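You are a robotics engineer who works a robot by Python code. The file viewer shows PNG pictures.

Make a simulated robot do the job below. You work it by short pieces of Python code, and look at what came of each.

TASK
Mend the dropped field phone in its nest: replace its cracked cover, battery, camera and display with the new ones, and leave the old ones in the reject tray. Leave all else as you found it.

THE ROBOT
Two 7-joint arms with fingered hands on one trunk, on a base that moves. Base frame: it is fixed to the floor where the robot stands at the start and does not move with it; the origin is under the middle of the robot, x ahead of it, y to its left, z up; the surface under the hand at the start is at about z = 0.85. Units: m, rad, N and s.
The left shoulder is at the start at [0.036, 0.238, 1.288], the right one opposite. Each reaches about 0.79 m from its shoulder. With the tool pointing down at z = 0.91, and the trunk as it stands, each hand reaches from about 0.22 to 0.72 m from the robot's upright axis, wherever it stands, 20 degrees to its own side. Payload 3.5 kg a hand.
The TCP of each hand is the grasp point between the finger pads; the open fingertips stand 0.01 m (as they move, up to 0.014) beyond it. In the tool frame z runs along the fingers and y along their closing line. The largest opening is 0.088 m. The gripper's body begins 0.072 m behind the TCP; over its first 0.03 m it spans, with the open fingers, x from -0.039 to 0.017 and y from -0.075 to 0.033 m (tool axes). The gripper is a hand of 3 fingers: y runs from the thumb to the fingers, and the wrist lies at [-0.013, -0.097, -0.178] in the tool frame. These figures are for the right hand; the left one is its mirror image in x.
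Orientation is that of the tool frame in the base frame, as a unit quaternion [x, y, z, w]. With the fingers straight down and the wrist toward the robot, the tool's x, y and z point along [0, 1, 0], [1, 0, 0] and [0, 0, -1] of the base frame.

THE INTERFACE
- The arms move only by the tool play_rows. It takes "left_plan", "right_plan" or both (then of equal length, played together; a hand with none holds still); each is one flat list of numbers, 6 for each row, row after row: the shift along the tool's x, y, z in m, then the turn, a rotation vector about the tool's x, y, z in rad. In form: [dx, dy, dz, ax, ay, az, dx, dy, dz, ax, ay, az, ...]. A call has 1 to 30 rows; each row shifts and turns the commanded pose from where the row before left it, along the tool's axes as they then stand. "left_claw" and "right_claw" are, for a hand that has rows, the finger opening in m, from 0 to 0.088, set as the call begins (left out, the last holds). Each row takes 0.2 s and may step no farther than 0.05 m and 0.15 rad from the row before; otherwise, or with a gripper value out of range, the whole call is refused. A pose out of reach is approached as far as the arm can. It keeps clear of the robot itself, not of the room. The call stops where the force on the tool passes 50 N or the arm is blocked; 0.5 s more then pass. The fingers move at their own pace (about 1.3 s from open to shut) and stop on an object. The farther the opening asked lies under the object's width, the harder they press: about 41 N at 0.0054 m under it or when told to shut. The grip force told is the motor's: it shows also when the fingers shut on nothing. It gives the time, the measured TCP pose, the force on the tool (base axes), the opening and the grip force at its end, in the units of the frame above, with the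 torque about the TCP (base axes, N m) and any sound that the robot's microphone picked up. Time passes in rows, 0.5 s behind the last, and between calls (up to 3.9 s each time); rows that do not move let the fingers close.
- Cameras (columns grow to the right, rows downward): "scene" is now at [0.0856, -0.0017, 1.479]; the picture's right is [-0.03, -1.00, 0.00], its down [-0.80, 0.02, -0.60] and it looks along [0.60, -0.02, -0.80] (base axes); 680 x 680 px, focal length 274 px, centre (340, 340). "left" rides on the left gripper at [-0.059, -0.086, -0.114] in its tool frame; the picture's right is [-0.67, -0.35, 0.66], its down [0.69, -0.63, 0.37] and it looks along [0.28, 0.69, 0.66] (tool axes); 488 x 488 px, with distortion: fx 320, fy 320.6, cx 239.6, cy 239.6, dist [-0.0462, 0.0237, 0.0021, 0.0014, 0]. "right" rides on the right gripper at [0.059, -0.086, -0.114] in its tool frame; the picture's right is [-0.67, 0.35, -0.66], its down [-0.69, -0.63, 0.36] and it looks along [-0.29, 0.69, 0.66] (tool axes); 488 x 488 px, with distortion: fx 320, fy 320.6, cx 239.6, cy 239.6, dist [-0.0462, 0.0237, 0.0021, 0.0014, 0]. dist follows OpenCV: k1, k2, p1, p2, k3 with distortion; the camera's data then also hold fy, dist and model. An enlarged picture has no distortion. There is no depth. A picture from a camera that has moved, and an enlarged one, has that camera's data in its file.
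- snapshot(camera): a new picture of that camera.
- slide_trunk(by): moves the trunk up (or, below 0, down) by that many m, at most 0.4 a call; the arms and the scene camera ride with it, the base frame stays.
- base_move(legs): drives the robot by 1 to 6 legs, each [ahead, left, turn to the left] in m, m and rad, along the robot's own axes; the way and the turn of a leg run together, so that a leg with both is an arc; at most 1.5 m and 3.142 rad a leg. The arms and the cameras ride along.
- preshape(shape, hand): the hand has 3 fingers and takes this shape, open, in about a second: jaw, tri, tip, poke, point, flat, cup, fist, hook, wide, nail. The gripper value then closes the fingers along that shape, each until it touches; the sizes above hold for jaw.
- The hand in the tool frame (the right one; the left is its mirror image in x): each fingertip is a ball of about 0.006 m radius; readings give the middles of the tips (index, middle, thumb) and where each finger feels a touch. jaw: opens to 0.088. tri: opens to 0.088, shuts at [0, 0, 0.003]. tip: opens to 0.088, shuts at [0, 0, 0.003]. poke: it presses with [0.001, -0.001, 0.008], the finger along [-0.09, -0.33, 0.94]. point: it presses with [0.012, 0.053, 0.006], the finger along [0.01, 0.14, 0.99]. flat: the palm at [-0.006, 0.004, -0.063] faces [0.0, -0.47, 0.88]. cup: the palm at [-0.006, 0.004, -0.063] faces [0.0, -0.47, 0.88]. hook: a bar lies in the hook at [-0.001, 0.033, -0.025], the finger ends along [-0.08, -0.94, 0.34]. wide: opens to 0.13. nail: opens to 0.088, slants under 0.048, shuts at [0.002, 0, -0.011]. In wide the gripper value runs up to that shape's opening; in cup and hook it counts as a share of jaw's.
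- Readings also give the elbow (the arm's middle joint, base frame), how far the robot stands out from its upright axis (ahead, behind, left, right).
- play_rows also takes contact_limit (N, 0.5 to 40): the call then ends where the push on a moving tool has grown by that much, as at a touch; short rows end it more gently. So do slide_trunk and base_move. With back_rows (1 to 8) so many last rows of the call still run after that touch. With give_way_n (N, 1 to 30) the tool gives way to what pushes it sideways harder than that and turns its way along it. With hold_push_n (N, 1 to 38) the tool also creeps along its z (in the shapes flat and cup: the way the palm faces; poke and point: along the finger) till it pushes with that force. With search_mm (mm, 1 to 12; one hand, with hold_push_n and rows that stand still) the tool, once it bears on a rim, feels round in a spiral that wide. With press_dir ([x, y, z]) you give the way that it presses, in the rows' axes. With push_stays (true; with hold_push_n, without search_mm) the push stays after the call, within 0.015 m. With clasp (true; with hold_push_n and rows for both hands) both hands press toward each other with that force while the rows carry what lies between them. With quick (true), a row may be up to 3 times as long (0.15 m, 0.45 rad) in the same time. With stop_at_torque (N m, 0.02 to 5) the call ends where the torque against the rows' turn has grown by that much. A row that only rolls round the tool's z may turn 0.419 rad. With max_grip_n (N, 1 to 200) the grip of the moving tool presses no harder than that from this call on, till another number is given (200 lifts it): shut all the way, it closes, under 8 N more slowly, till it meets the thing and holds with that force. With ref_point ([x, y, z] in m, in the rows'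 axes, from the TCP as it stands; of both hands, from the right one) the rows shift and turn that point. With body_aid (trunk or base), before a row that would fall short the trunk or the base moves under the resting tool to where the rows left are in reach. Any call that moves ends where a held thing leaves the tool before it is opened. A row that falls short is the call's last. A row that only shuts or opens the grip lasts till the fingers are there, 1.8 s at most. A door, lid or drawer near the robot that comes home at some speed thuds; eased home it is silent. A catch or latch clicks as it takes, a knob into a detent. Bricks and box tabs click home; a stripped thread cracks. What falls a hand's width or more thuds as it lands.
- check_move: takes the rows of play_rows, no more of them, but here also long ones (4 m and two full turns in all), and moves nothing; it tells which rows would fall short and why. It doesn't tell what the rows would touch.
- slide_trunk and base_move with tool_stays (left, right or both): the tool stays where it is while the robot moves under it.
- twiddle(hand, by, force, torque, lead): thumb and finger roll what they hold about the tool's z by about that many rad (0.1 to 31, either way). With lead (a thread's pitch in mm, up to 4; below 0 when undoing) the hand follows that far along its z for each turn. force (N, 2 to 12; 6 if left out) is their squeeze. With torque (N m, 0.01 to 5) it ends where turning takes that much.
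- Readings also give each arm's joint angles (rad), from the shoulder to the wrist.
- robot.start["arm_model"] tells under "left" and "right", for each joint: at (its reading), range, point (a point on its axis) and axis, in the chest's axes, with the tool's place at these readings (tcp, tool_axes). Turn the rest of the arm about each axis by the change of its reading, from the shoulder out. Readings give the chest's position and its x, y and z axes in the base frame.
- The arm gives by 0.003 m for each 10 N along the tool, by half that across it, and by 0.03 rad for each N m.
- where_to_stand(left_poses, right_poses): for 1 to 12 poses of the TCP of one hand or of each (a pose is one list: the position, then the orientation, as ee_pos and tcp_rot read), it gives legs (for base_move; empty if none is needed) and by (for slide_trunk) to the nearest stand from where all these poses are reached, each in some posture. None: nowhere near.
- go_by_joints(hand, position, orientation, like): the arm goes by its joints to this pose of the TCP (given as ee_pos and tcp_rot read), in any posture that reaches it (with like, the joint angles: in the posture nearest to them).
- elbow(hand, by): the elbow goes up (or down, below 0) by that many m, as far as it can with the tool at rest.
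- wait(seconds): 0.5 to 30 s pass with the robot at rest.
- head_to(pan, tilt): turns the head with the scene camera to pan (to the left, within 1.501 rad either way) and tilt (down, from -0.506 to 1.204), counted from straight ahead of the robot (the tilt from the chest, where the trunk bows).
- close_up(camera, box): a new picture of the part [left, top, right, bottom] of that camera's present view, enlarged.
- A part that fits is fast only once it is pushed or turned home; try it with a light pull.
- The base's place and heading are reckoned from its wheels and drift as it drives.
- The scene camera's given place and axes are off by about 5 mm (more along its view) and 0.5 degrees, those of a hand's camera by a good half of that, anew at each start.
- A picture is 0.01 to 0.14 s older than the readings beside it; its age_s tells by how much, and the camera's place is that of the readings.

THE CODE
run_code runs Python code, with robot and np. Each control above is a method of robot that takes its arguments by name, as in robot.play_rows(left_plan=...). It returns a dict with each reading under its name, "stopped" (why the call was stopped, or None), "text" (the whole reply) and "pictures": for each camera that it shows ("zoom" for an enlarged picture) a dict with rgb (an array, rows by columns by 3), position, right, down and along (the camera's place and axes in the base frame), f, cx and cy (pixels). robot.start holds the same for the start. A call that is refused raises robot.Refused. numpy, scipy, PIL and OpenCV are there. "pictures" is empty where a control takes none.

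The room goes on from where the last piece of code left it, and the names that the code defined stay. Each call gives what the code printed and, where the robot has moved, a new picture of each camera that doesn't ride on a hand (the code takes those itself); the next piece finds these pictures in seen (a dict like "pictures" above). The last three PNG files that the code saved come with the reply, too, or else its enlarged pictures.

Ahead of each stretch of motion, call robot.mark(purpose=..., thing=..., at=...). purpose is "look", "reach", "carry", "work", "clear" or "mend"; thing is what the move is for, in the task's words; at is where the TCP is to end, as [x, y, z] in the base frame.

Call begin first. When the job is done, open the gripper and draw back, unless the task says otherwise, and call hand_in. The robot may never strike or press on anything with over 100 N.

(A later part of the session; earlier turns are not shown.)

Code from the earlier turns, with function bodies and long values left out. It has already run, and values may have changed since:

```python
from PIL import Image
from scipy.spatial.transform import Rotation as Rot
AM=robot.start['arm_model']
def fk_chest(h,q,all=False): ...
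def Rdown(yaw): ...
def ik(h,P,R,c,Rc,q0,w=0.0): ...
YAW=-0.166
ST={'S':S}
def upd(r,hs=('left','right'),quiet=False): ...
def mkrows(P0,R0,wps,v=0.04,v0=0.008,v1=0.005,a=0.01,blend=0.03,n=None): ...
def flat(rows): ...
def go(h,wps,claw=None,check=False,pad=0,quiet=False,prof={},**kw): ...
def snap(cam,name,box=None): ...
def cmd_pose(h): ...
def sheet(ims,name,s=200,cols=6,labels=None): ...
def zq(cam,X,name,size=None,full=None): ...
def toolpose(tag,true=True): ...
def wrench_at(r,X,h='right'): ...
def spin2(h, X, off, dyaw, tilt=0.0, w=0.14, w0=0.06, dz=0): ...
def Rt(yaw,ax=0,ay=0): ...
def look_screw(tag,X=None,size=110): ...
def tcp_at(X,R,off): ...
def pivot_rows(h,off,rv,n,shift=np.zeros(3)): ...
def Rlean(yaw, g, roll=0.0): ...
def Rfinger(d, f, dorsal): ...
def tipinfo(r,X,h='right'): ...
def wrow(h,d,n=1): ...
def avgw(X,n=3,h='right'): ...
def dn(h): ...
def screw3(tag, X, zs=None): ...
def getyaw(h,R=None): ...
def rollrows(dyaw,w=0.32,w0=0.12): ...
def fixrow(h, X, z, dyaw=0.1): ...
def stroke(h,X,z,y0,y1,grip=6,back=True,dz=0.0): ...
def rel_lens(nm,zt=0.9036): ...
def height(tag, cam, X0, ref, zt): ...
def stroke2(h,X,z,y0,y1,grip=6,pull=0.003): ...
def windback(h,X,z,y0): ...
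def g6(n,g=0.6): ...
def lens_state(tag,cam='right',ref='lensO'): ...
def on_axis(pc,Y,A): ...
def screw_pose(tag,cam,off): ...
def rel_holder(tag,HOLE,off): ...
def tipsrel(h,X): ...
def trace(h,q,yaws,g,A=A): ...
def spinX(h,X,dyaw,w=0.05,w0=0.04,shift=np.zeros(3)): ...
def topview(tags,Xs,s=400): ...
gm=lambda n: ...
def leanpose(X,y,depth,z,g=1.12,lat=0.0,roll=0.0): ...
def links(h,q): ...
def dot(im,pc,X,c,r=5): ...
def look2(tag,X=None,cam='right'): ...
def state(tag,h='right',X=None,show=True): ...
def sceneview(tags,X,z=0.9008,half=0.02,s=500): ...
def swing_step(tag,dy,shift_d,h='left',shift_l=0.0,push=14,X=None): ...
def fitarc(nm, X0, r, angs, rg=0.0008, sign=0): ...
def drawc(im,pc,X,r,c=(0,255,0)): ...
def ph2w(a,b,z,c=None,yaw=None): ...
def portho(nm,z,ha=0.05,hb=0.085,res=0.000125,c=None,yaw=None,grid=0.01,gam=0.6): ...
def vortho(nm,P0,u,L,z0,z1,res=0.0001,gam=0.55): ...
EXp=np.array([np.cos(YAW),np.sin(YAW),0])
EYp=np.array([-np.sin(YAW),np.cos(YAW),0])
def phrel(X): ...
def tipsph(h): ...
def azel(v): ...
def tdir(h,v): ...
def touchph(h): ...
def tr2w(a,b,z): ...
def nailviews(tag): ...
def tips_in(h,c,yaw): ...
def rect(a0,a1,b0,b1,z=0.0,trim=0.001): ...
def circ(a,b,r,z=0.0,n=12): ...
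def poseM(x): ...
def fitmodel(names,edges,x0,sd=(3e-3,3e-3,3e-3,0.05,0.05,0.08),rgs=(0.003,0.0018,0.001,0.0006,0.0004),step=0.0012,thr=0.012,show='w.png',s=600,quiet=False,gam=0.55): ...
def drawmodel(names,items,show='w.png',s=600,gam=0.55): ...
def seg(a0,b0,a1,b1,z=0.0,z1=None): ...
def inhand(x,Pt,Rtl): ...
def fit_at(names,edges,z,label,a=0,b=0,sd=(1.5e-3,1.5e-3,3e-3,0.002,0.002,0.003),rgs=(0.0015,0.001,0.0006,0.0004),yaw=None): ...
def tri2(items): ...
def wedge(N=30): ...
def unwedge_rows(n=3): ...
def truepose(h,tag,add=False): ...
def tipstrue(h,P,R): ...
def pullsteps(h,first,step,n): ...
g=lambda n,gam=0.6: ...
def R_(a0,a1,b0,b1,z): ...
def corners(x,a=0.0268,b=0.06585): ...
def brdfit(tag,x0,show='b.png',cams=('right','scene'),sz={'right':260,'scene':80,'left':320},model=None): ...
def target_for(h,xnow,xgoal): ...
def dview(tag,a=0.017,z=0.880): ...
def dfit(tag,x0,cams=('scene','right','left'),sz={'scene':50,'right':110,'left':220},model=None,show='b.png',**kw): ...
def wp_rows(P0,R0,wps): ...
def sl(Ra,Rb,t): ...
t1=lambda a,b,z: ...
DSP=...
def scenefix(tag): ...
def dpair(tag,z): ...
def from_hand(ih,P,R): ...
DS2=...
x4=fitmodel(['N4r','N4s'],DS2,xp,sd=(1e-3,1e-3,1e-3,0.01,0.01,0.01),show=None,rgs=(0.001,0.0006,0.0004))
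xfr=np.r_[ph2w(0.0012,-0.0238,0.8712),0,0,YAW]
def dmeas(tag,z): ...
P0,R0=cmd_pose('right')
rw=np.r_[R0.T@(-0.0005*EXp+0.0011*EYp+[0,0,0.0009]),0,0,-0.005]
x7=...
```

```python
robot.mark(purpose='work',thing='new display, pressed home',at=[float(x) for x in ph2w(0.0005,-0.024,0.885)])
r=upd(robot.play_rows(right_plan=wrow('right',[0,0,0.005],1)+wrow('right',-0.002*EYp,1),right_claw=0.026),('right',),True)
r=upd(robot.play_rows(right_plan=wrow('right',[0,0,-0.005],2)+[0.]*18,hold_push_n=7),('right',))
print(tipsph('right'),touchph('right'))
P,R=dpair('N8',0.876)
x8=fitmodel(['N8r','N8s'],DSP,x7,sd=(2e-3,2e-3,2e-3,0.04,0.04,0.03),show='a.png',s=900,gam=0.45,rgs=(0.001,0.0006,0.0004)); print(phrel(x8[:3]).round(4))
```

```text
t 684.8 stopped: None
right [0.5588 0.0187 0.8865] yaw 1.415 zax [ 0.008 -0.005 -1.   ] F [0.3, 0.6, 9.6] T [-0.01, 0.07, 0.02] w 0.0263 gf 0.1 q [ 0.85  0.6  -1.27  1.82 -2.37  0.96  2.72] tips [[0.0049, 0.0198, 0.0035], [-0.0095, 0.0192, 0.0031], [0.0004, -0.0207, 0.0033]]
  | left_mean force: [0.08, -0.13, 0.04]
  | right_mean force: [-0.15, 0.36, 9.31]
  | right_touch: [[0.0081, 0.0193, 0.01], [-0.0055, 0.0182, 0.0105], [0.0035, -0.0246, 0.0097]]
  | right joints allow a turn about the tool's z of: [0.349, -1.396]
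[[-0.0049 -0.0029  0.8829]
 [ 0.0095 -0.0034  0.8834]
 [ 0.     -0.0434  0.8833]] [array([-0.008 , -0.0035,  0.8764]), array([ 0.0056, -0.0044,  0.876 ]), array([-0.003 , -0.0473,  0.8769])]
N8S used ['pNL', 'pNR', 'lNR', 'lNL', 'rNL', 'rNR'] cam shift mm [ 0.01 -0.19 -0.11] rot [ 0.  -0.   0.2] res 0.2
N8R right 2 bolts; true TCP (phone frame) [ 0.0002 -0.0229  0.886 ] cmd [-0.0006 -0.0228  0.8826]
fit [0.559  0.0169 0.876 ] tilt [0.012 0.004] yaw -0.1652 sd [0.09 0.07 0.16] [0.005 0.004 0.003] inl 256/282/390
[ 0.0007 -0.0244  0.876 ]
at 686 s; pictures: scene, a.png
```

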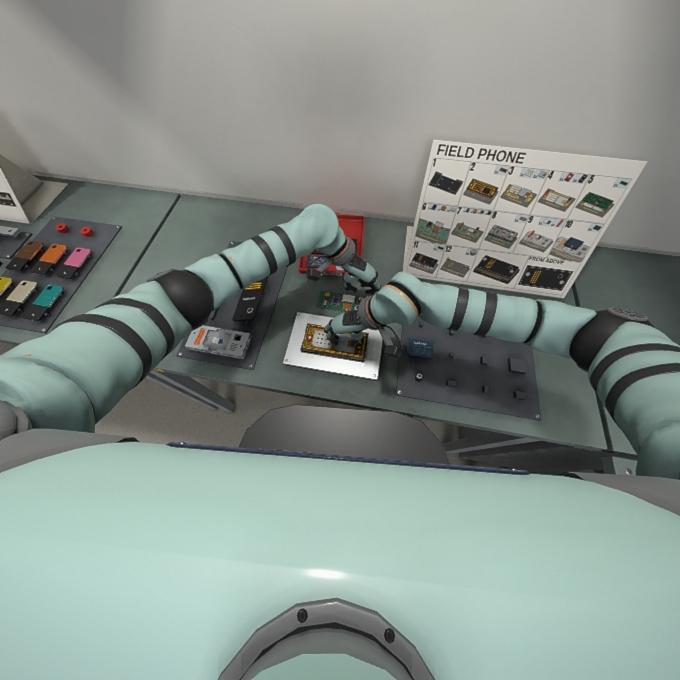

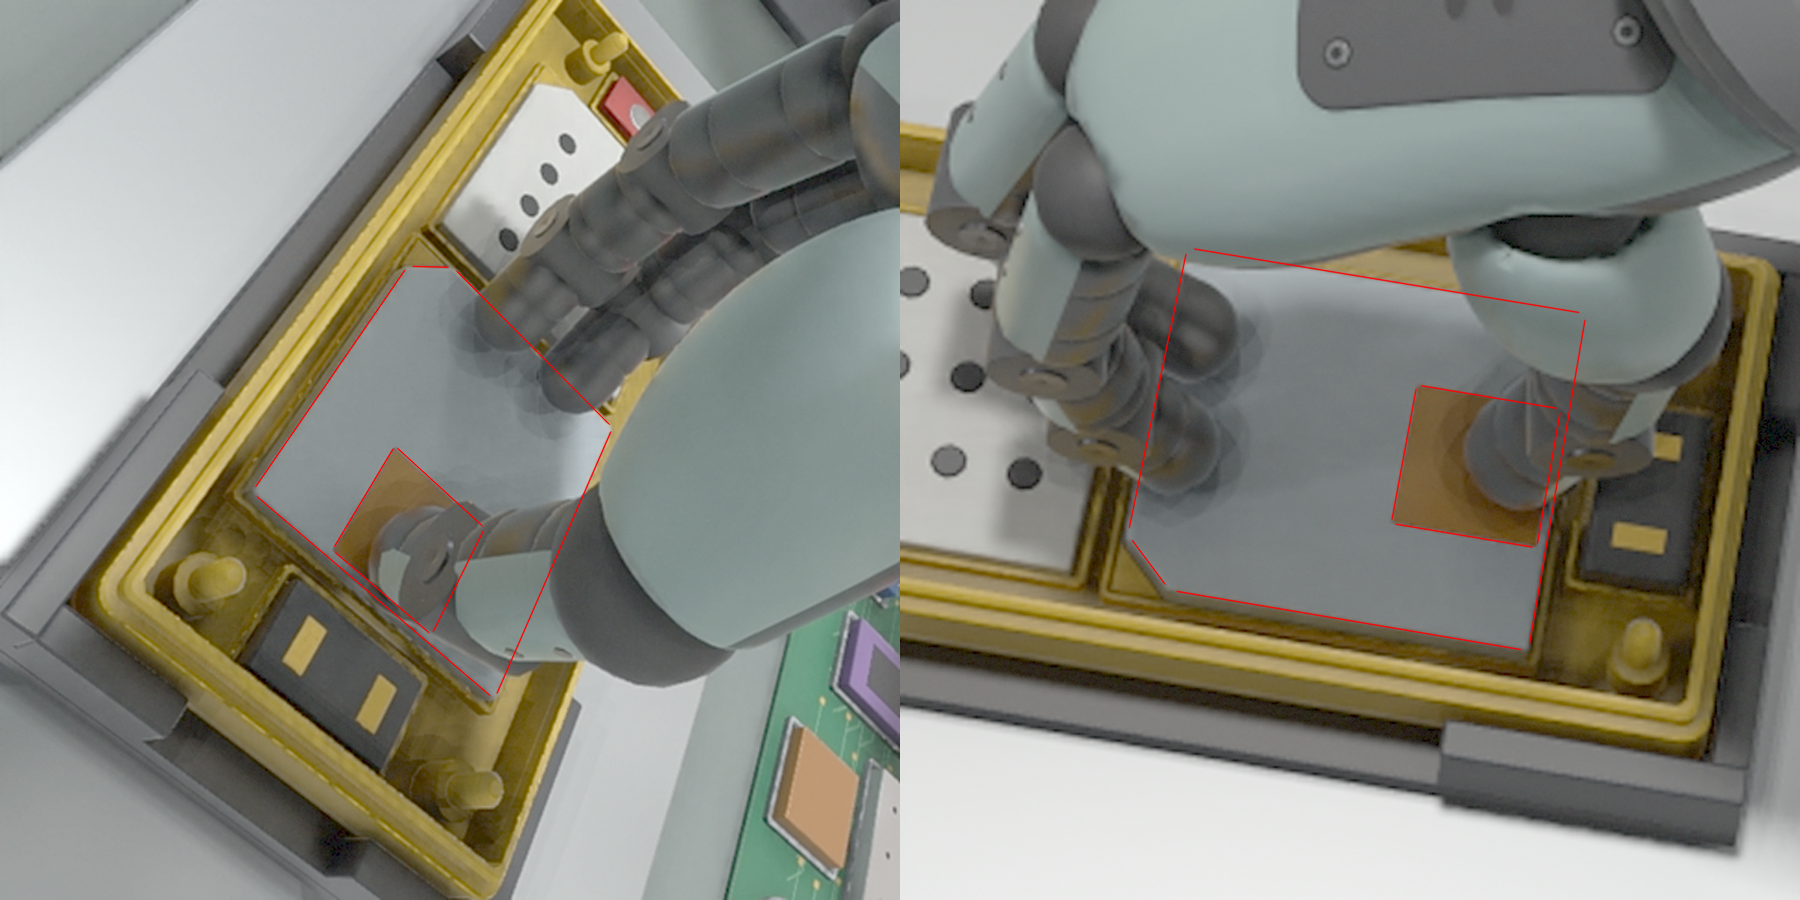

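```python
for n,it in {'earN':[('N8r',(305,646)),('N8s',(738,539))],'earF':[('N8r',(376,704)),('N8s',(752,447))],'key':[('N8r',(508,239)),('N8s',(123,473))],'key2':[('N8r',(530,205)),('N8s',(48,461))],'tabNL':[('N8r',(395,447)),('N8s',(493,521))],'dNR':[('N8r',(255,490)),('N8s',(629,650))]}.items():
    X,res=tri2([(a,b,900) for a,b in it]); print(n,phrel(X).round(4),res)
c=ph2w(0,-0.025,0)
Image.fromarray(np.vstack([portho('D0r',0.875,ha=0.028,hb=0.045,res=0.00007,c=c,grid=0.005,gam=0.55),portho('N7s',0.875,ha=0.028,hb=0.045,res=0.00007,c=c,grid=0.005,gam=0.4)])).save('b.png')
```

```text
earN [-0.005  -0.0586  0.8757] [0.1, 0.1]
earF [ 0.007  -0.0585  0.8754] [0.2, 0.2]
key [-0.0094  0.0129  0.8753] [0.1, 0.1]
key2 [-0.0094  0.0218  0.8756] [0.1, 0.1]
tabNL [-0.0082 -0.0304  0.8762] [0.0, 0.0]
dNR [-0.0214 -0.0483  0.8768] [0.1, 0.1]
at 686 s; pictures: b.png
```

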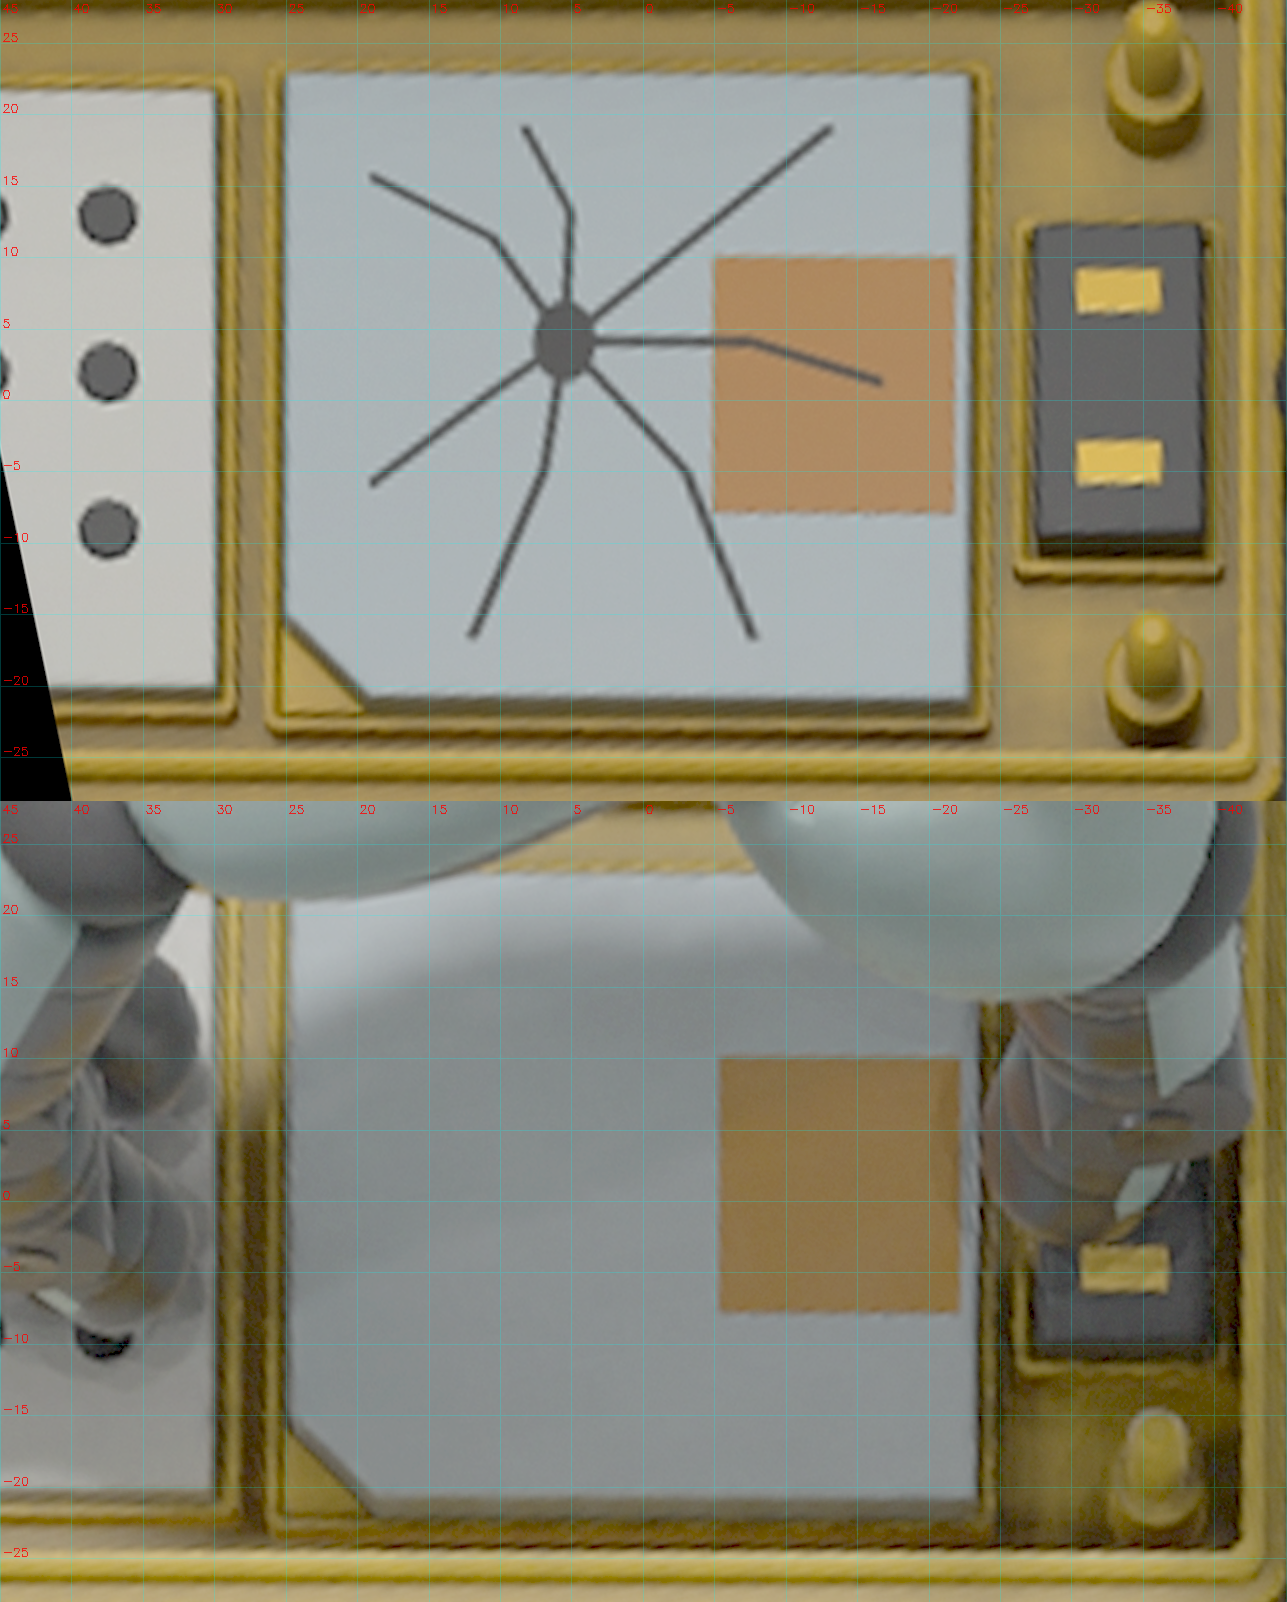

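```python
ims=[]
for k,(a,b) in enumerate([(-0.021,-0.047),(-0.018,-0.002),(0.022,-0.047),(0.022,-0.001)]):
    zq('right',ph2w(a,b,0.874),'N9r%d'%k,size=60); ims.append(g('N9r%d'%k,0.4))
for k,(a,b) in enumerate([(-0.021,-0.047),(-0.018,-0.002)]):
    zq('scene',ph2w(a,b,0.874),'N9s%d'%k,size=14); ims.append(g('N9s%d'%k,0.4))
sheet(ims,'a.png',s=600,cols=3)
```

```text
at 686 s; pictures: a.png
```

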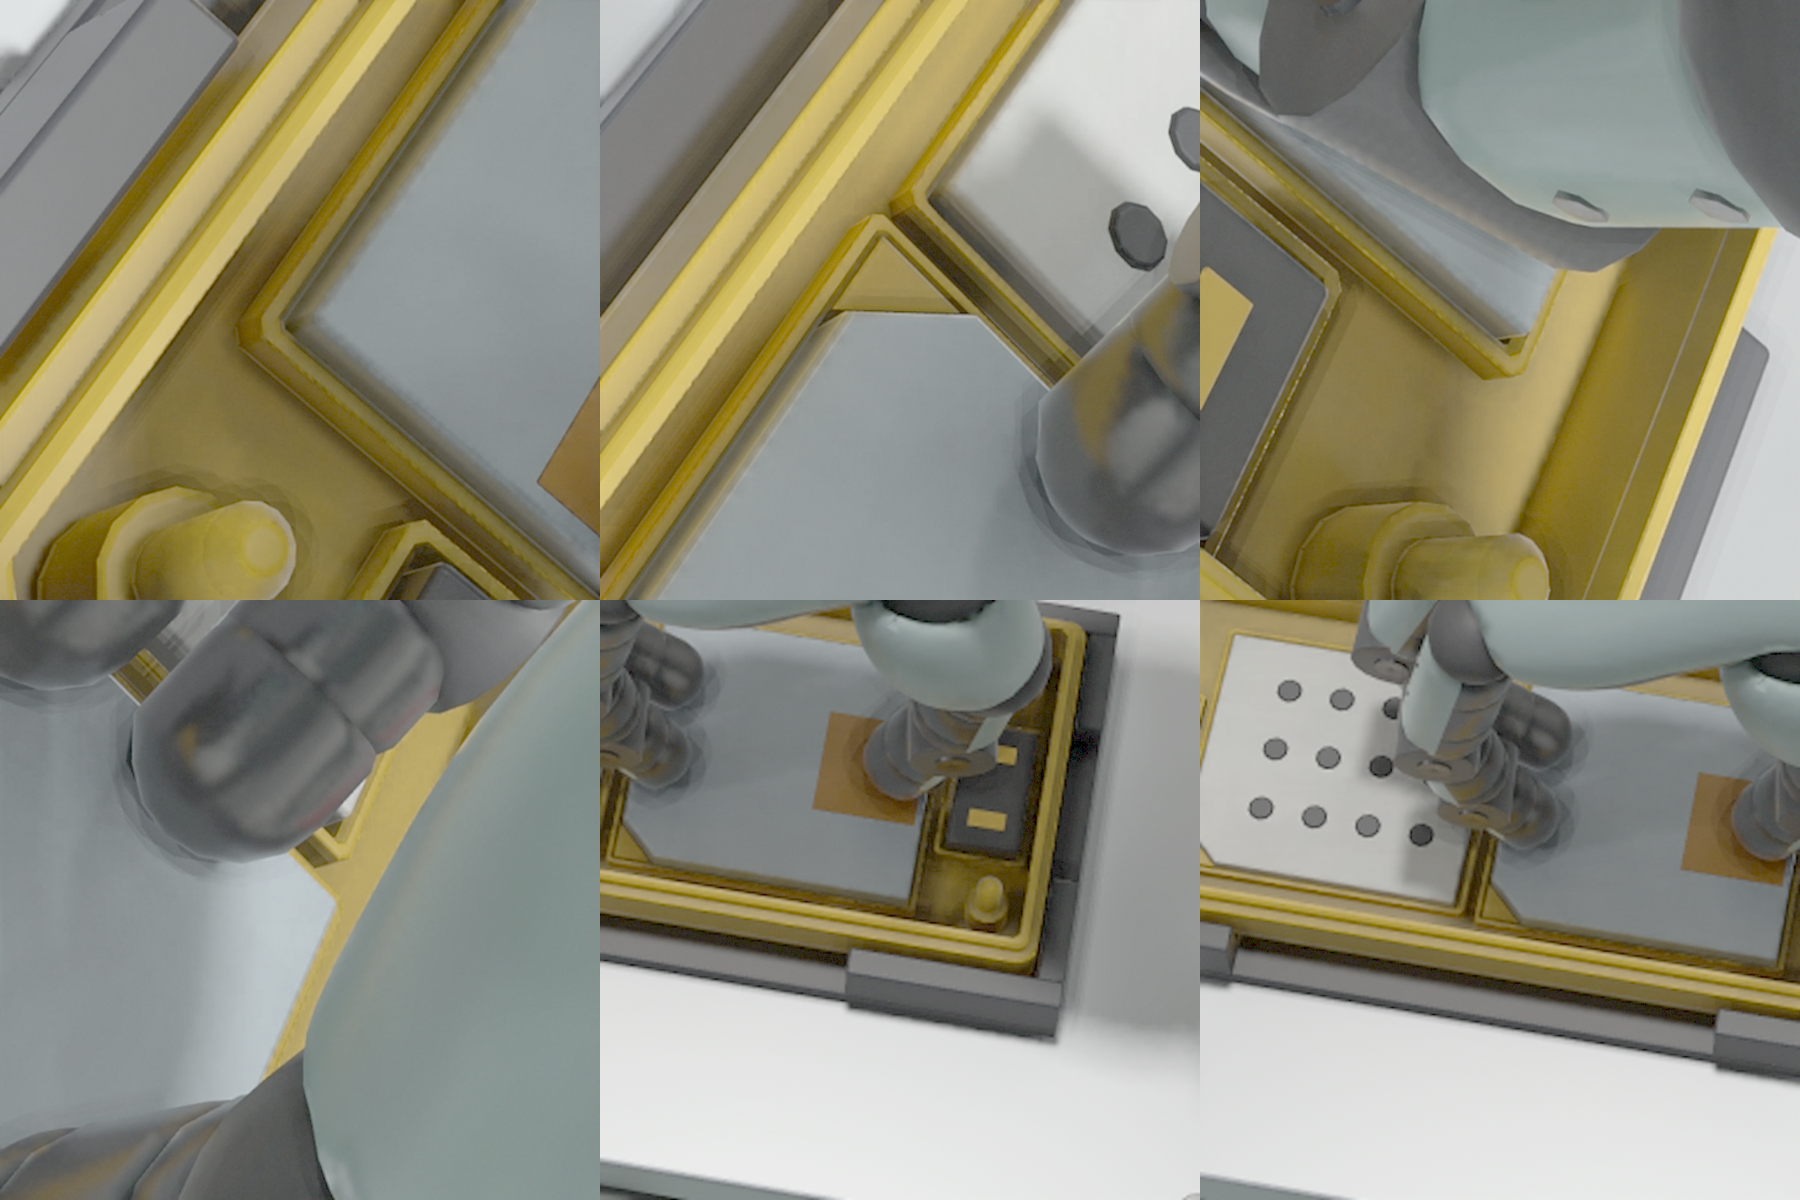

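```python
r=upd(robot.play_rows(right_plan=[0.]*6*8,hold_push_n=20),('right',))
print(tipsph('right'),touchph('right'))
ims=[g('N9r0',0.4),g('N9r1',0.4),g('N9r2',0.4)]
for k,(a,b) in enumerate([(-0.021,-0.047),(-0.018,-0.002),(0.022,-0.047)]):
    zq('right',ph2w(a,b,0.874),'N10r%d'%k,size=60); ims.append(g('N10r%d'%k,0.4))
sheet(ims,'b.png',s=600,cols=3)
P,R=dpair('N10',0.876)
x9=fitmodel(['N10r','N10s'],DSP,x8,sd=(2e-3,2e-3,2e-3,0.04,0.04,0.03),show=None,rgs=(0.0015,0.001,0.0006,0.0004)); print(phrel(x9[:3]).round(4))
```

```text
t 687.8 stopped: None
right [0.559  0.0185 0.886 ] yaw 1.415 zax [ 0.01  -0.007 -1.   ] F [1.3, -2.7, 18.6] T [-0.1, 0.03, 0.03] w 0.0272 gf 0.0 q [ 0.85  0.6  -1.27  1.82 -2.37  0.96  2.72] tips [[0.0059, 0.0203, 0.0027], [-0.0095, 0.0192, 0.0031], [0.0004, -0.0207, 0.0033]]
  | left_mean force: [0.12, 0.21, 0.08]
  | right_mean force: [0.3, -1.56, 18.98]
  | right_touch: [[0.0086, 0.0213, 0.0091], [-0.0084, 0.018, 0.0083], [0.003, -0.0244, 0.0104]]
  | right joints allow a turn about the tool's z of: [0.349, -1.396]
[[-0.0057 -0.0026  0.8831]
 [ 0.0097 -0.0035  0.8829]
 [ 0.0002 -0.0435  0.8828]] [array([-0.0083, -0.0016,  0.8767]), array([ 0.0087, -0.0048,  0.8777]), array([-0.0022, -0.0473,  0.8757])]
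N10S used ['pNL', 'pNR', 'lNR', 'lNL', 'rNL', 'rNR'] cam shift mm [ 0.04 -0.19 -0.12] rot [ 0.1 -0.1  0.2] res 0.3
N10R right 2 bolts; true TCP (phone frame) [ 0.0006 -0.0227  0.8856] cmd [-0.0006 -0.0228  0.878 ]
fit [0.5588 0.017  0.8761] tilt [0.008 0.007] yaw -0.1631 sd [0.09 0.07 0.16] [0.006 0.004 0.003] inl 250/278/390
[ 0.0005 -0.0243  0.8761]
at 688 s; pictures: scene, b.png
```

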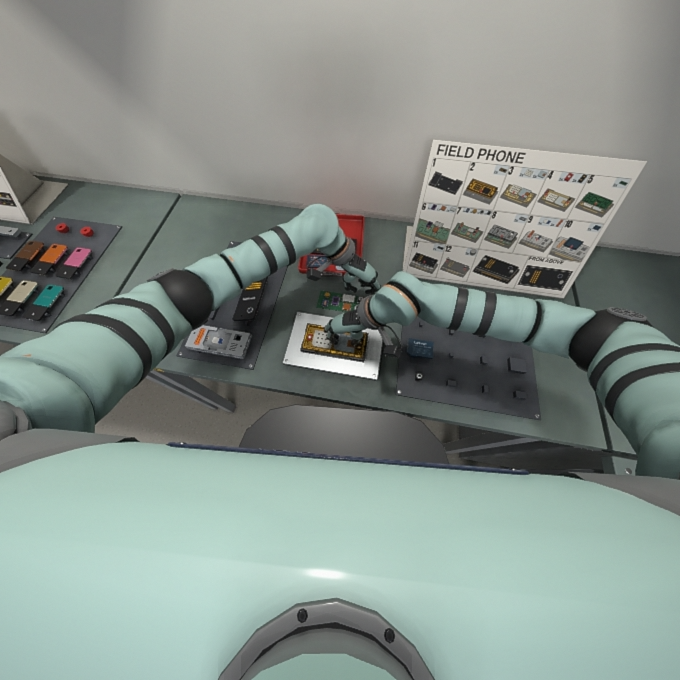

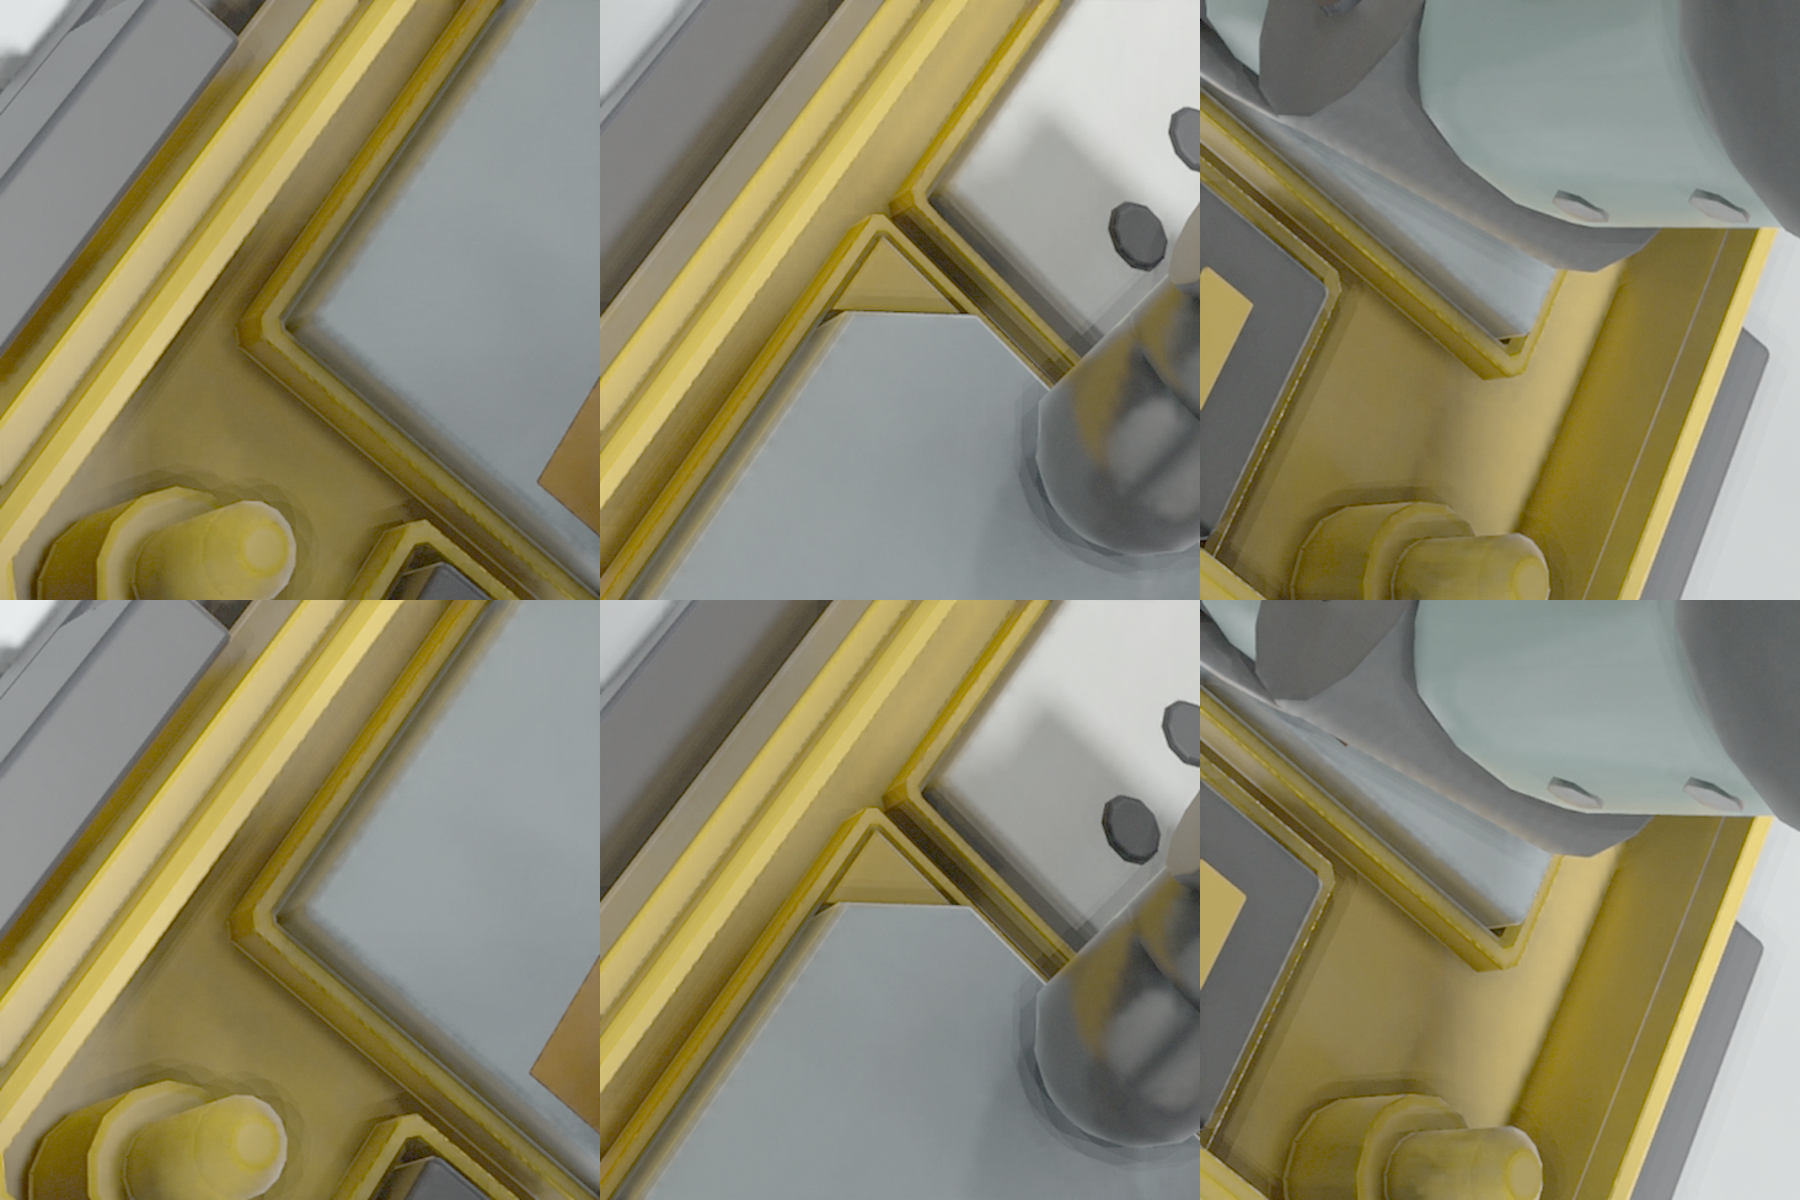

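```python
def phv(v): return np.array([v@EXp,v@EYp,v[2]])
tipP=np.array([0.001,-0.001,0.008])
for yw,ax,ay in [(-0.5,0,1.15),(-0.5,0,0.8),(-0.5,0,0.6),(-0.3,0.2,0.7),(0.0,0.3,0.6),(0.4,0.5,0.3),(0.8,0.7,0)]:
    for s in ([1] if ax==0 else [1,-1]):
        R=Rt(yw,s*ax,ay); f=R@np.array([-0.09,-0.33,0.94])
        P=ph2w(-0.005,-0.043,0.8843)-R@tipP
        pts={'cam':[0.059,-0.086,-0.114],'wrist':[-0.013,-0.097,-0.178],'kn':[0.005,0.035,-0.04],'th':[0.0,-0.046,-0.05],'mid':[-0.02,0.03,-0.05]}
        print((yw,s*ax,ay),'finger',phv(f).round(2),{k:(phrel(P+R@np.array(v))*1000).round().astype(int).tolist() for k,v in pts.items()},'look',phv(R@np.array([-0.29,0.69,0.66])).round(2))
```

```text
(-0.5, 0, 1.15) finger [-0.04  0.88 -0.47] {'cam': [-114, -98, 987], 'wrist': [-153, -177, 947], 'kn': [15, -95, 908], 'th': [-65, -79, 907], 'mid': [4, -111, 889]} look [ 0.81  0.23 -0.53]
(-0.5, 0, 0.8) finger [-0.11  0.69 -0.72] {'cam': [-101, -60, 1011], 'wrist': [-143, -147, 1004], 'kn': [19, -85, 921], 'th': [-61, -68, 924], 'mid': [6, -106, 910]} look [ 0.74  0.03 -0.67]
(-0.5, 0, 0.6) finger [-0.16  0.54 -0.83] {'cam': [-92, -35, 1018], 'wrist': [-134, -122, 1030], 'kn': [21, -77, 926], 'th': [-59, -60, 932], 'mid': [8, -100, 920]} look [ 0.7  -0.1  -0.71]
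(-0.3, 0.2, 0.7) finger [-0.43  0.57 -0.7 ] {'cam': [-67, -74, 1028], 'wrist': [-84, -170, 1032], 'kn': [36, -74, 916], 'th': [-44, -79, 935], 'mid': [27, -99, 908]} look [ 0.56  0.17 -0.8 ]
(-0.3, -0.2, 0.7) finger [-0.07  0.57 -0.82] {'cam': [-117, -56, 997], 'wrist': [-148, -148, 997], 'kn': [17, -76, 929], 'th': [-64, -70, 919], 'mid': [9, -101, 920]} look [ 0.83  0.04 -0.55]
(0.0, 0.3, 0.6) finger [-0.65  0.32 -0.69] {'cam': [-42, -77, 1036], 'wrist': [-25, -171, 1049], 'kn': [46, -55, 914], 'th': [-26, -84, 942], 'mid': [46, -82, 909]} look [ 0.41  0.26 -0.87]
(0.0, -0.3, 0.6) finger [-0.12  0.46 -0.88] {'cam': [-122, -75, 988], 'wrist': [-128, -172, 996], 'kn': [20, -66, 934], 'th': [-58, -82, 917], 'mid': [19, -92, 927]} look [ 0.85  0.21 -0.49]
(0.4, 0.5, 0.3) finger [-0.71 -0.27 -0.65] {'cam': [-24, -37, 1043], 'wrist': [36, -103, 1081], 'kn': [45, -20, 909], 'th': [-4, -67, 954], 'mid': [58, -43, 912]} look [ 0.25  0.11 -0.96]
(0.4, -0.5, 0.3) finger [ 0.03  0.26 -0.97] {'cam': [-135, -93, 962], 'wrist': [-118, -185, 990], 'kn': [9, -49, 942], 'th': [-54, -91, 911], 'mid': [17, -75, 941]} look [ 0.87  0.38 -0.31]
(0.8, 0.7, 0) finger [-0.41 -0.76 -0.51] {'cam': [-45, 1, 1032], 'wrist': [33, -13, 1088], 'kn': [25, 7, 898], 'th': [-3, -41, 958], 'mid': [47, -5, 909]} look [ 0.3  -0.08 -0.95]
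(0.8, -0.7, 0) finger [ 0.27  0.24 -0.93] {'cam': [-134, -128, 923], 'wrist': [-103, -210, 965], 'kn': [-10, -44, 944], 'th': [-45, -103, 900], 'mid': [5, -66, 949]} look [ 0.78  0.62 -0.06]
at 688 s; pictures: none, as the robot has not moved
```

```python
def Rlean(yaw,lam): return Rot.from_rotvec(-lam*EYp).as_matrix()@Rdown(yaw)
Rp=Rlean(YAW+np.pi/2,0.55); print(phv(Rp[:,2]))
PP=ph2w(-0.008,-0.027,0.892); PHV=ph2w(-0.058,-0.040,0.912)
P0,R0=cmd_pose('right')
go('right',[(ph2w(0,-0.024,0.912),R0),(PHV,Rp),(PP,Rp)],check=True)
```

```text
[ 0.5227 -0.     -0.8525]
11 right hand would fall short: row 5, 6, 7 (row 5: joint 5, 7 at its end (1 is at the shoulder); short by 0.005 m and 0.035 rad; another posture of the arm reaches the last pose; with body_aid the robot looks for a place from which the rows are in reach)
right fingertips at the last pose, as now bent (base frame): [[0.551, 0.036, 0.887], [0.562, 0.033, 0.894], [0.548, -0.005, 0.889]]
at 688 s; pictures: scene
```

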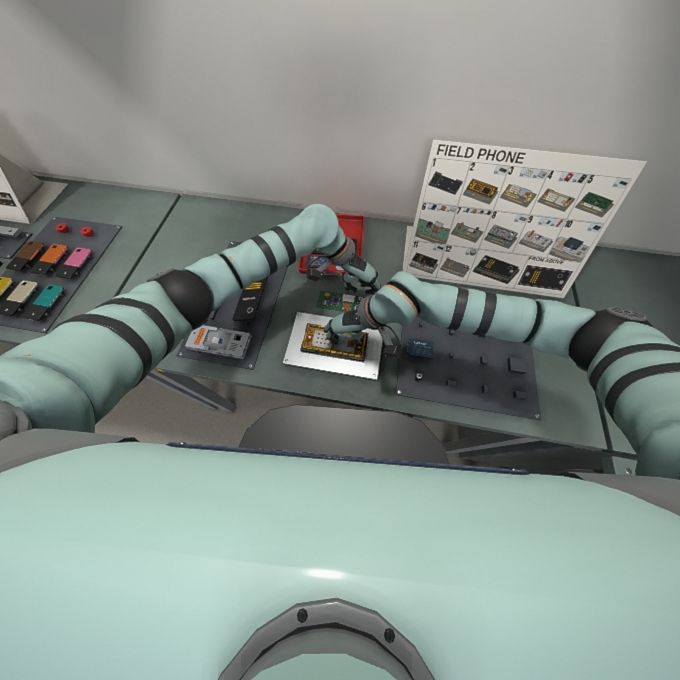

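```python
print(np.array(AM['right']['range']).round(2).tolist())
for yw in (1.3,1.15,1.0):
    for hv in [ph2w(-0.05,-0.04,0.912),ph2w(-0.045,-0.075,0.915)]:
        Rp=Rt(yw,0,0.55)
        rows=mkrows(P0,R0,[(ph2w(0,-0.024,0.912),R0),(hv,Rp),(PP,Rp)])
        print(yw,phrel(hv).round(3),phv(Rp[:,2]).round(2),robot.check_move(right_plan=flat(rows))['text'].split('\n')[0][:170])
```

```text
[[-1.15, 2.97], [-0.4, 2.57], [-2.57, 2.57], [0.03, 2.51], [-2.86, 2.86], [-2.86, 2.86], [-3.0, 3.0]]
1.3 [-0.05  -0.04   0.912] [-0.52  0.05 -0.85] every row is in reach
1.3 [-0.045 -0.075  0.915] [-0.52  0.05 -0.85] every row is in reach
1.15 [-0.05  -0.04   0.912] [-0.51  0.13 -0.85] every row is in reach
1.15 [-0.045 -0.075  0.915] [-0.51  0.13 -0.85] every row is in reach
1.0 [-0.05  -0.04   0.912] [-0.48  0.21 -0.85] every row is in reach
1.0 [-0.045 -0.075  0.915] [-0.48  0.21 -0.85] every row is in reach
at 688 s; pictures: scene
```

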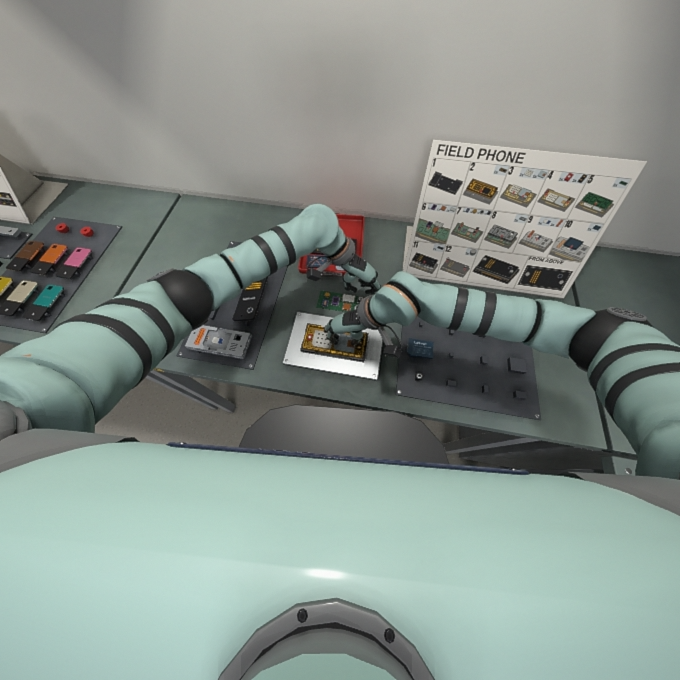

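```python
for yw in (1.3,1.15,1.0):
    for hv in [ph2w(-0.05,-0.04,0.912),ph2w(-0.045,-0.075,0.915)]:
        Rp=Rt(yw,0,-0.55)
        rows=mkrows(P0,R0,[(ph2w(0,-0.024,0.912),R0),(hv,Rp),(PP,Rp)])
        print(yw,phrel(hv).round(3),phv(Rp[:,2]).round(2),robot.check_move(right_plan=flat(rows))['text'].split('\n')[0][:170])
```

```text
1.3 [-0.05  -0.04   0.912] [ 0.52 -0.05 -0.85] right hand would fall short: row 5, 6, 7, 8 (row 5: joint 5, 7 at its end (1 is at the shoulder); short by 0.006 m and 0.052 rad; another posture of the arm reaches the l
1.3 [-0.045 -0.075  0.915] [ 0.52 -0.05 -0.85] right hand would fall short: row 5, 6, 7, 8 (row 5: joint 5, 7 at its end (1 is at the shoulder); short by 0.007 m and 0.052 rad; another posture of the arm reaches the l
1.15 [-0.05  -0.04   0.912] [ 0.51 -0.13 -0.85] right hand would fall short: row 5, 6, 7, 8 (row 5: joint 5, 7 at its end (1 is at the shoulder); short by 0.007 m and 0.07 rad; another posture of the arm reaches the la
1.15 [-0.045 -0.075  0.915] [ 0.51 -0.13 -0.85] right hand would fall short: row 5, 6, 7, 8 (row 5: joint 5, 7 at its end (1 is at the shoulder); short by 0.008 m and 0.07 rad; another posture of the arm reaches the la
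1.0 [-0.05  -0.04   0.912] [ 0.48 -0.21 -0.85] right hand would fall short: row 5, 6, 7, 8, 9 (row 5: joint 5, 7 at its end (1 is at the shoulder); short by 0.006 m and 0.07 rad; another posture of the arm reaches the
1.0 [-0.045 -0.075  0.915] [ 0.48 -0.21 -0.85] right hand would fall short: row 5, 6, 7, 8, 9 (row 5: joint 5, 7 at its end (1 is at the shoulder); short by 0.007 m and 0.07 rad; another posture of the arm reaches the
at 688 s; pictures: scene
```

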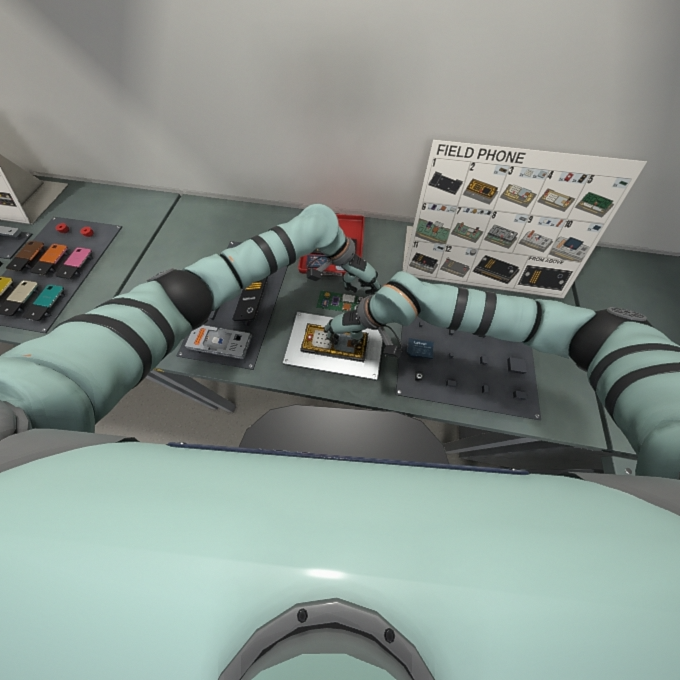

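```python
S=ST['S']; cc=np.array(S['chest position']) if 'chest position' in S else None
print([k for k in S.keys() if 'chest' in k or 'joint' in k])
cc=np.array(S[[k for k in S if 'chest' in k and 'pos' in k][0]],float); RR=np.array(S[[k for k in S if 'chest' in k and 'ax' in k][0]],float).T
qn=np.array(S[[k for k in S if k.startswith('right') and 'angles' in k][0]],float); print(qn)
qf=qn.copy(); qf[4]+=np.pi; qf[5]*=-1; qf[6]-=np.pi
for name,P,R in [('press',PP,Rt(1.3,0,-0.55)),('press1.15',PP,Rt(1.15,0,-0.5)),('hover',ph2w(-0.05,-0.04,0.912),Rt(1.3,0,-0.55)),('hover.3',ph2w(-0.05,-0.06,0.912),Rt(1.3,0,-0.3)),('newcam',np.array([0.4805,-0.1467,0.878]),Rdown(1.41)),('batt',np.array([0.553,-0.16,0.878]),Rdown(-0.2))]:
    for q0 in (qn,qf):
        q,e1,e2,m=ik('right',P,R,cc,RR,q0); print(name,q.round(2),round(e1,4),round(e2,3),round(m,2))
```

```text
['left_joint angles', 'right_joint angles', "right joints allow a turn about the tool's z of", 'chest position', 'chest axes']
[ 0.846  0.6   -1.272  1.82  -2.367  0.963  2.719]
press [ 0.49  0.58 -1.06  2.01 -2.86  1.01  2.52] 0.005 0.269 0.0
press [ 0.35  0.44 -1.06  2.06  0.42 -1.27  0.14] 0.0 0.0 0.45
press1.15 [ 0.83  0.61 -1.34  1.98 -2.86  1.08  3.  ] 0.0059 0.315 0.0
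press1.15 [ 0.3   0.36 -1.02  2.05  0.39 -1.39  0.26] 0.0 0.0 0.46
hover [ 0.09  0.48 -0.78  2.18 -2.86  1.07  2.11] 0.0064 0.323 0.0
hover [ 0.26  0.45 -1.08  2.23  0.39 -1.4   0.18] 0.0 0.0 0.28
hover.3 [ 0.71  0.74 -1.27  2.2  -2.86  1.11  2.95] 0.0026 0.128 0.0
hover.3 [ 0.43  0.61 -1.08  2.24  0.75 -1.35  0.33] 0.0 0.0 0.27
newcam [ 0.62  1.16 -1.28  2.14 -2.13  0.7   2.51] 0.0 0.0 0.37
newcam [ 0.63  1.16 -1.29  2.14  1.37 -0.69 -0.27] 0.0 0.0 0.37
batt [-0.22  0.35 -0.18  2.08 -2.86  1.13  3.  ] 0.01 0.514 0.0
batt [ 0.02  0.45 -0.6   2.16  0.41 -1.75  1.41] 0.0001 0.0 0.35
at 688 s; pictures: none, as the robot has not moved
```

```python
Rp=Rt(1.35,0,-0.55)
PA=ph2w(-0.01,-0.09,0.935); PH1=ph2w(-0.055,-0.05,0.935)
qa=ik('right',PA,R0,cc,RR,qn)[0]; qb=ik('right',PH1,Rp,cc,RR,qf)[0]; print(qa.round(2),qb.round(2))
for t in np.linspace(0,1,9):
    p,r_=fk_chest('right',qa+t*(qb-qa)); P=cc+RR@p; R=RR@r_
    print(round(t,2),phrel(P).round(3),'cam',phrel(P+R@np.array([0.059,-0.086,-0.114])).round(3),'z',phv(R[:,2]).round(2))
```

```text
[ 0.83  0.86 -1.21  2.08 -2.27  0.99  2.7 ] [ 0.3   0.51 -1.08  2.32  0.49 -1.45  0.19]
0.0 [-0.01  -0.09   0.935] cam [-0.069 -0.176  1.049] z [ 0.01 -0.   -1.  ]
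0.12 [-0.057 -0.031  0.969] cam [-0.092 -0.162  1.043] z [-0.03  0.35 -0.94]
0.25 [-0.076  0.014  1.02 ] cam [-0.11  -0.136  1.041] z [ 0.    0.65 -0.76]
0.38 [-0.064  0.037  1.065] cam [-0.119 -0.106  1.044] z [ 0.15  0.82 -0.55]
0.5 [-0.032  0.04   1.084] cam [-0.119 -0.082  1.047] z [ 0.38  0.81 -0.45]
0.62 [-0.001  0.026  1.069] cam [-0.117 -0.071  1.04 ] z [ 0.57  0.65 -0.51]
0.75 [0.009 0.003 1.027] cam [-0.123 -0.077  1.023] z [ 0.64  0.41 -0.65]
0.88 [-0.011 -0.024  0.976] cam [-0.143 -0.098  1.006] z [ 0.6   0.16 -0.79]
1.0 [-0.055 -0.05   0.935] cam [-0.169 -0.13   1.001] z [ 0.52 -0.03 -0.85]
at 688 s; pictures: none, as the robot has not moved
```

```python
PA=ph2w(-0.008,-0.06,0.935)
robot.mark(purpose='clear',thing='new display',at=[float(x) for x in PA])
r=go('right',[(ph2w(0,-0.026,0.905),R0),(PA,R0)],prof=dict(v=0.03,v0=0.008,v1=0.008,a=0.01,blend=0.015),quiet=True)
r=upd(robot.preshape(shape='tip',hand='right'),quiet=True)
PH1=ph2w(-0.060,-0.055,0.925)
robot.mark(purpose='reach',thing='circuit board, to hold it down once it is back',at=[float(x) for x in PH1])
r=upd(robot.go_by_joints(hand='right',position=[float(x) for x in PH1],orientation=[float(x) for x in Rot.from_matrix(Rp).as_quat()],like=[float(x) for x in qb]))
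scenefix('G0S'); P,R=truepose('right','G0R')
zq('right',ph2w(0,-0.025,0.875),'G0r',size=150); zq('scene',ph2w(0,-0.024,0.875),'G0s',size=42); snap('right','G0f')
x=fitmodel(['G0r','G0s'],DSP,x9,sd=(2e-3,2e-3,2e-3,0.04,0.04,0.03),show='a.png',s=900,rgs=(0.0015,0.001,0.0006,0.0004)); print(phrel(x[:3]).round(4))
```

```text
t 693.3 stopped: None
left [ 0.6929 -0.0217  0.8857] yaw -1.731 zax [-0.004  0.    -1.   ] F [-0.2, -0.2, 0.4] T [0.02, 0.03, -0.01] w 0.0186 gf 0.1 q [ 0.93  0.28 -0.91  1.05  1.79 -1.3  -0.69] tips [[-0.0012, 0.0155, -0.0109], [0.0074, -0.0028, -0.0392], [-0.0023, -0.0142, -0.0125]]
right [ 0.4938 -0.0047  0.9254] yaw 1.347 zax [ 0.511 -0.119 -0.851] F [-0.1, 0.4, -0.4] T [-0.01, 0.02, 0.04] w 0.0863 gf 0.0 q [ 0.26  0.53 -1.09  2.33  0.44 -1.42  0.18] tips [[-0.0002, 0.0492, 0.0026], [-0.0077, -0.0032, -0.0394], [-0.0006, -0.0496, 0.0012]]
G0S used ['pFR', 'pNL', 'lNR', 'lNL', 'rFL', 'rFR'] cam shift mm [ 0.07 -0.16 -0.04] rot [-0.   0.   0.1] res 0.3
G0R right 4 bolts; true TCP (phone frame) [-0.0596 -0.0555  0.9255] cmd [-0.0599 -0.0549  0.925 ]
fit [0.559  0.0168 0.8762] tilt [0.004 0.004] yaw -0.1643 sd [0.06 0.04 0.06] [0.002 0.002 0.003] inl 386/387/390
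[ 0.0007 -0.0245  0.8762]
at 693 s; pictures: scene, G0f.png, a.png
```

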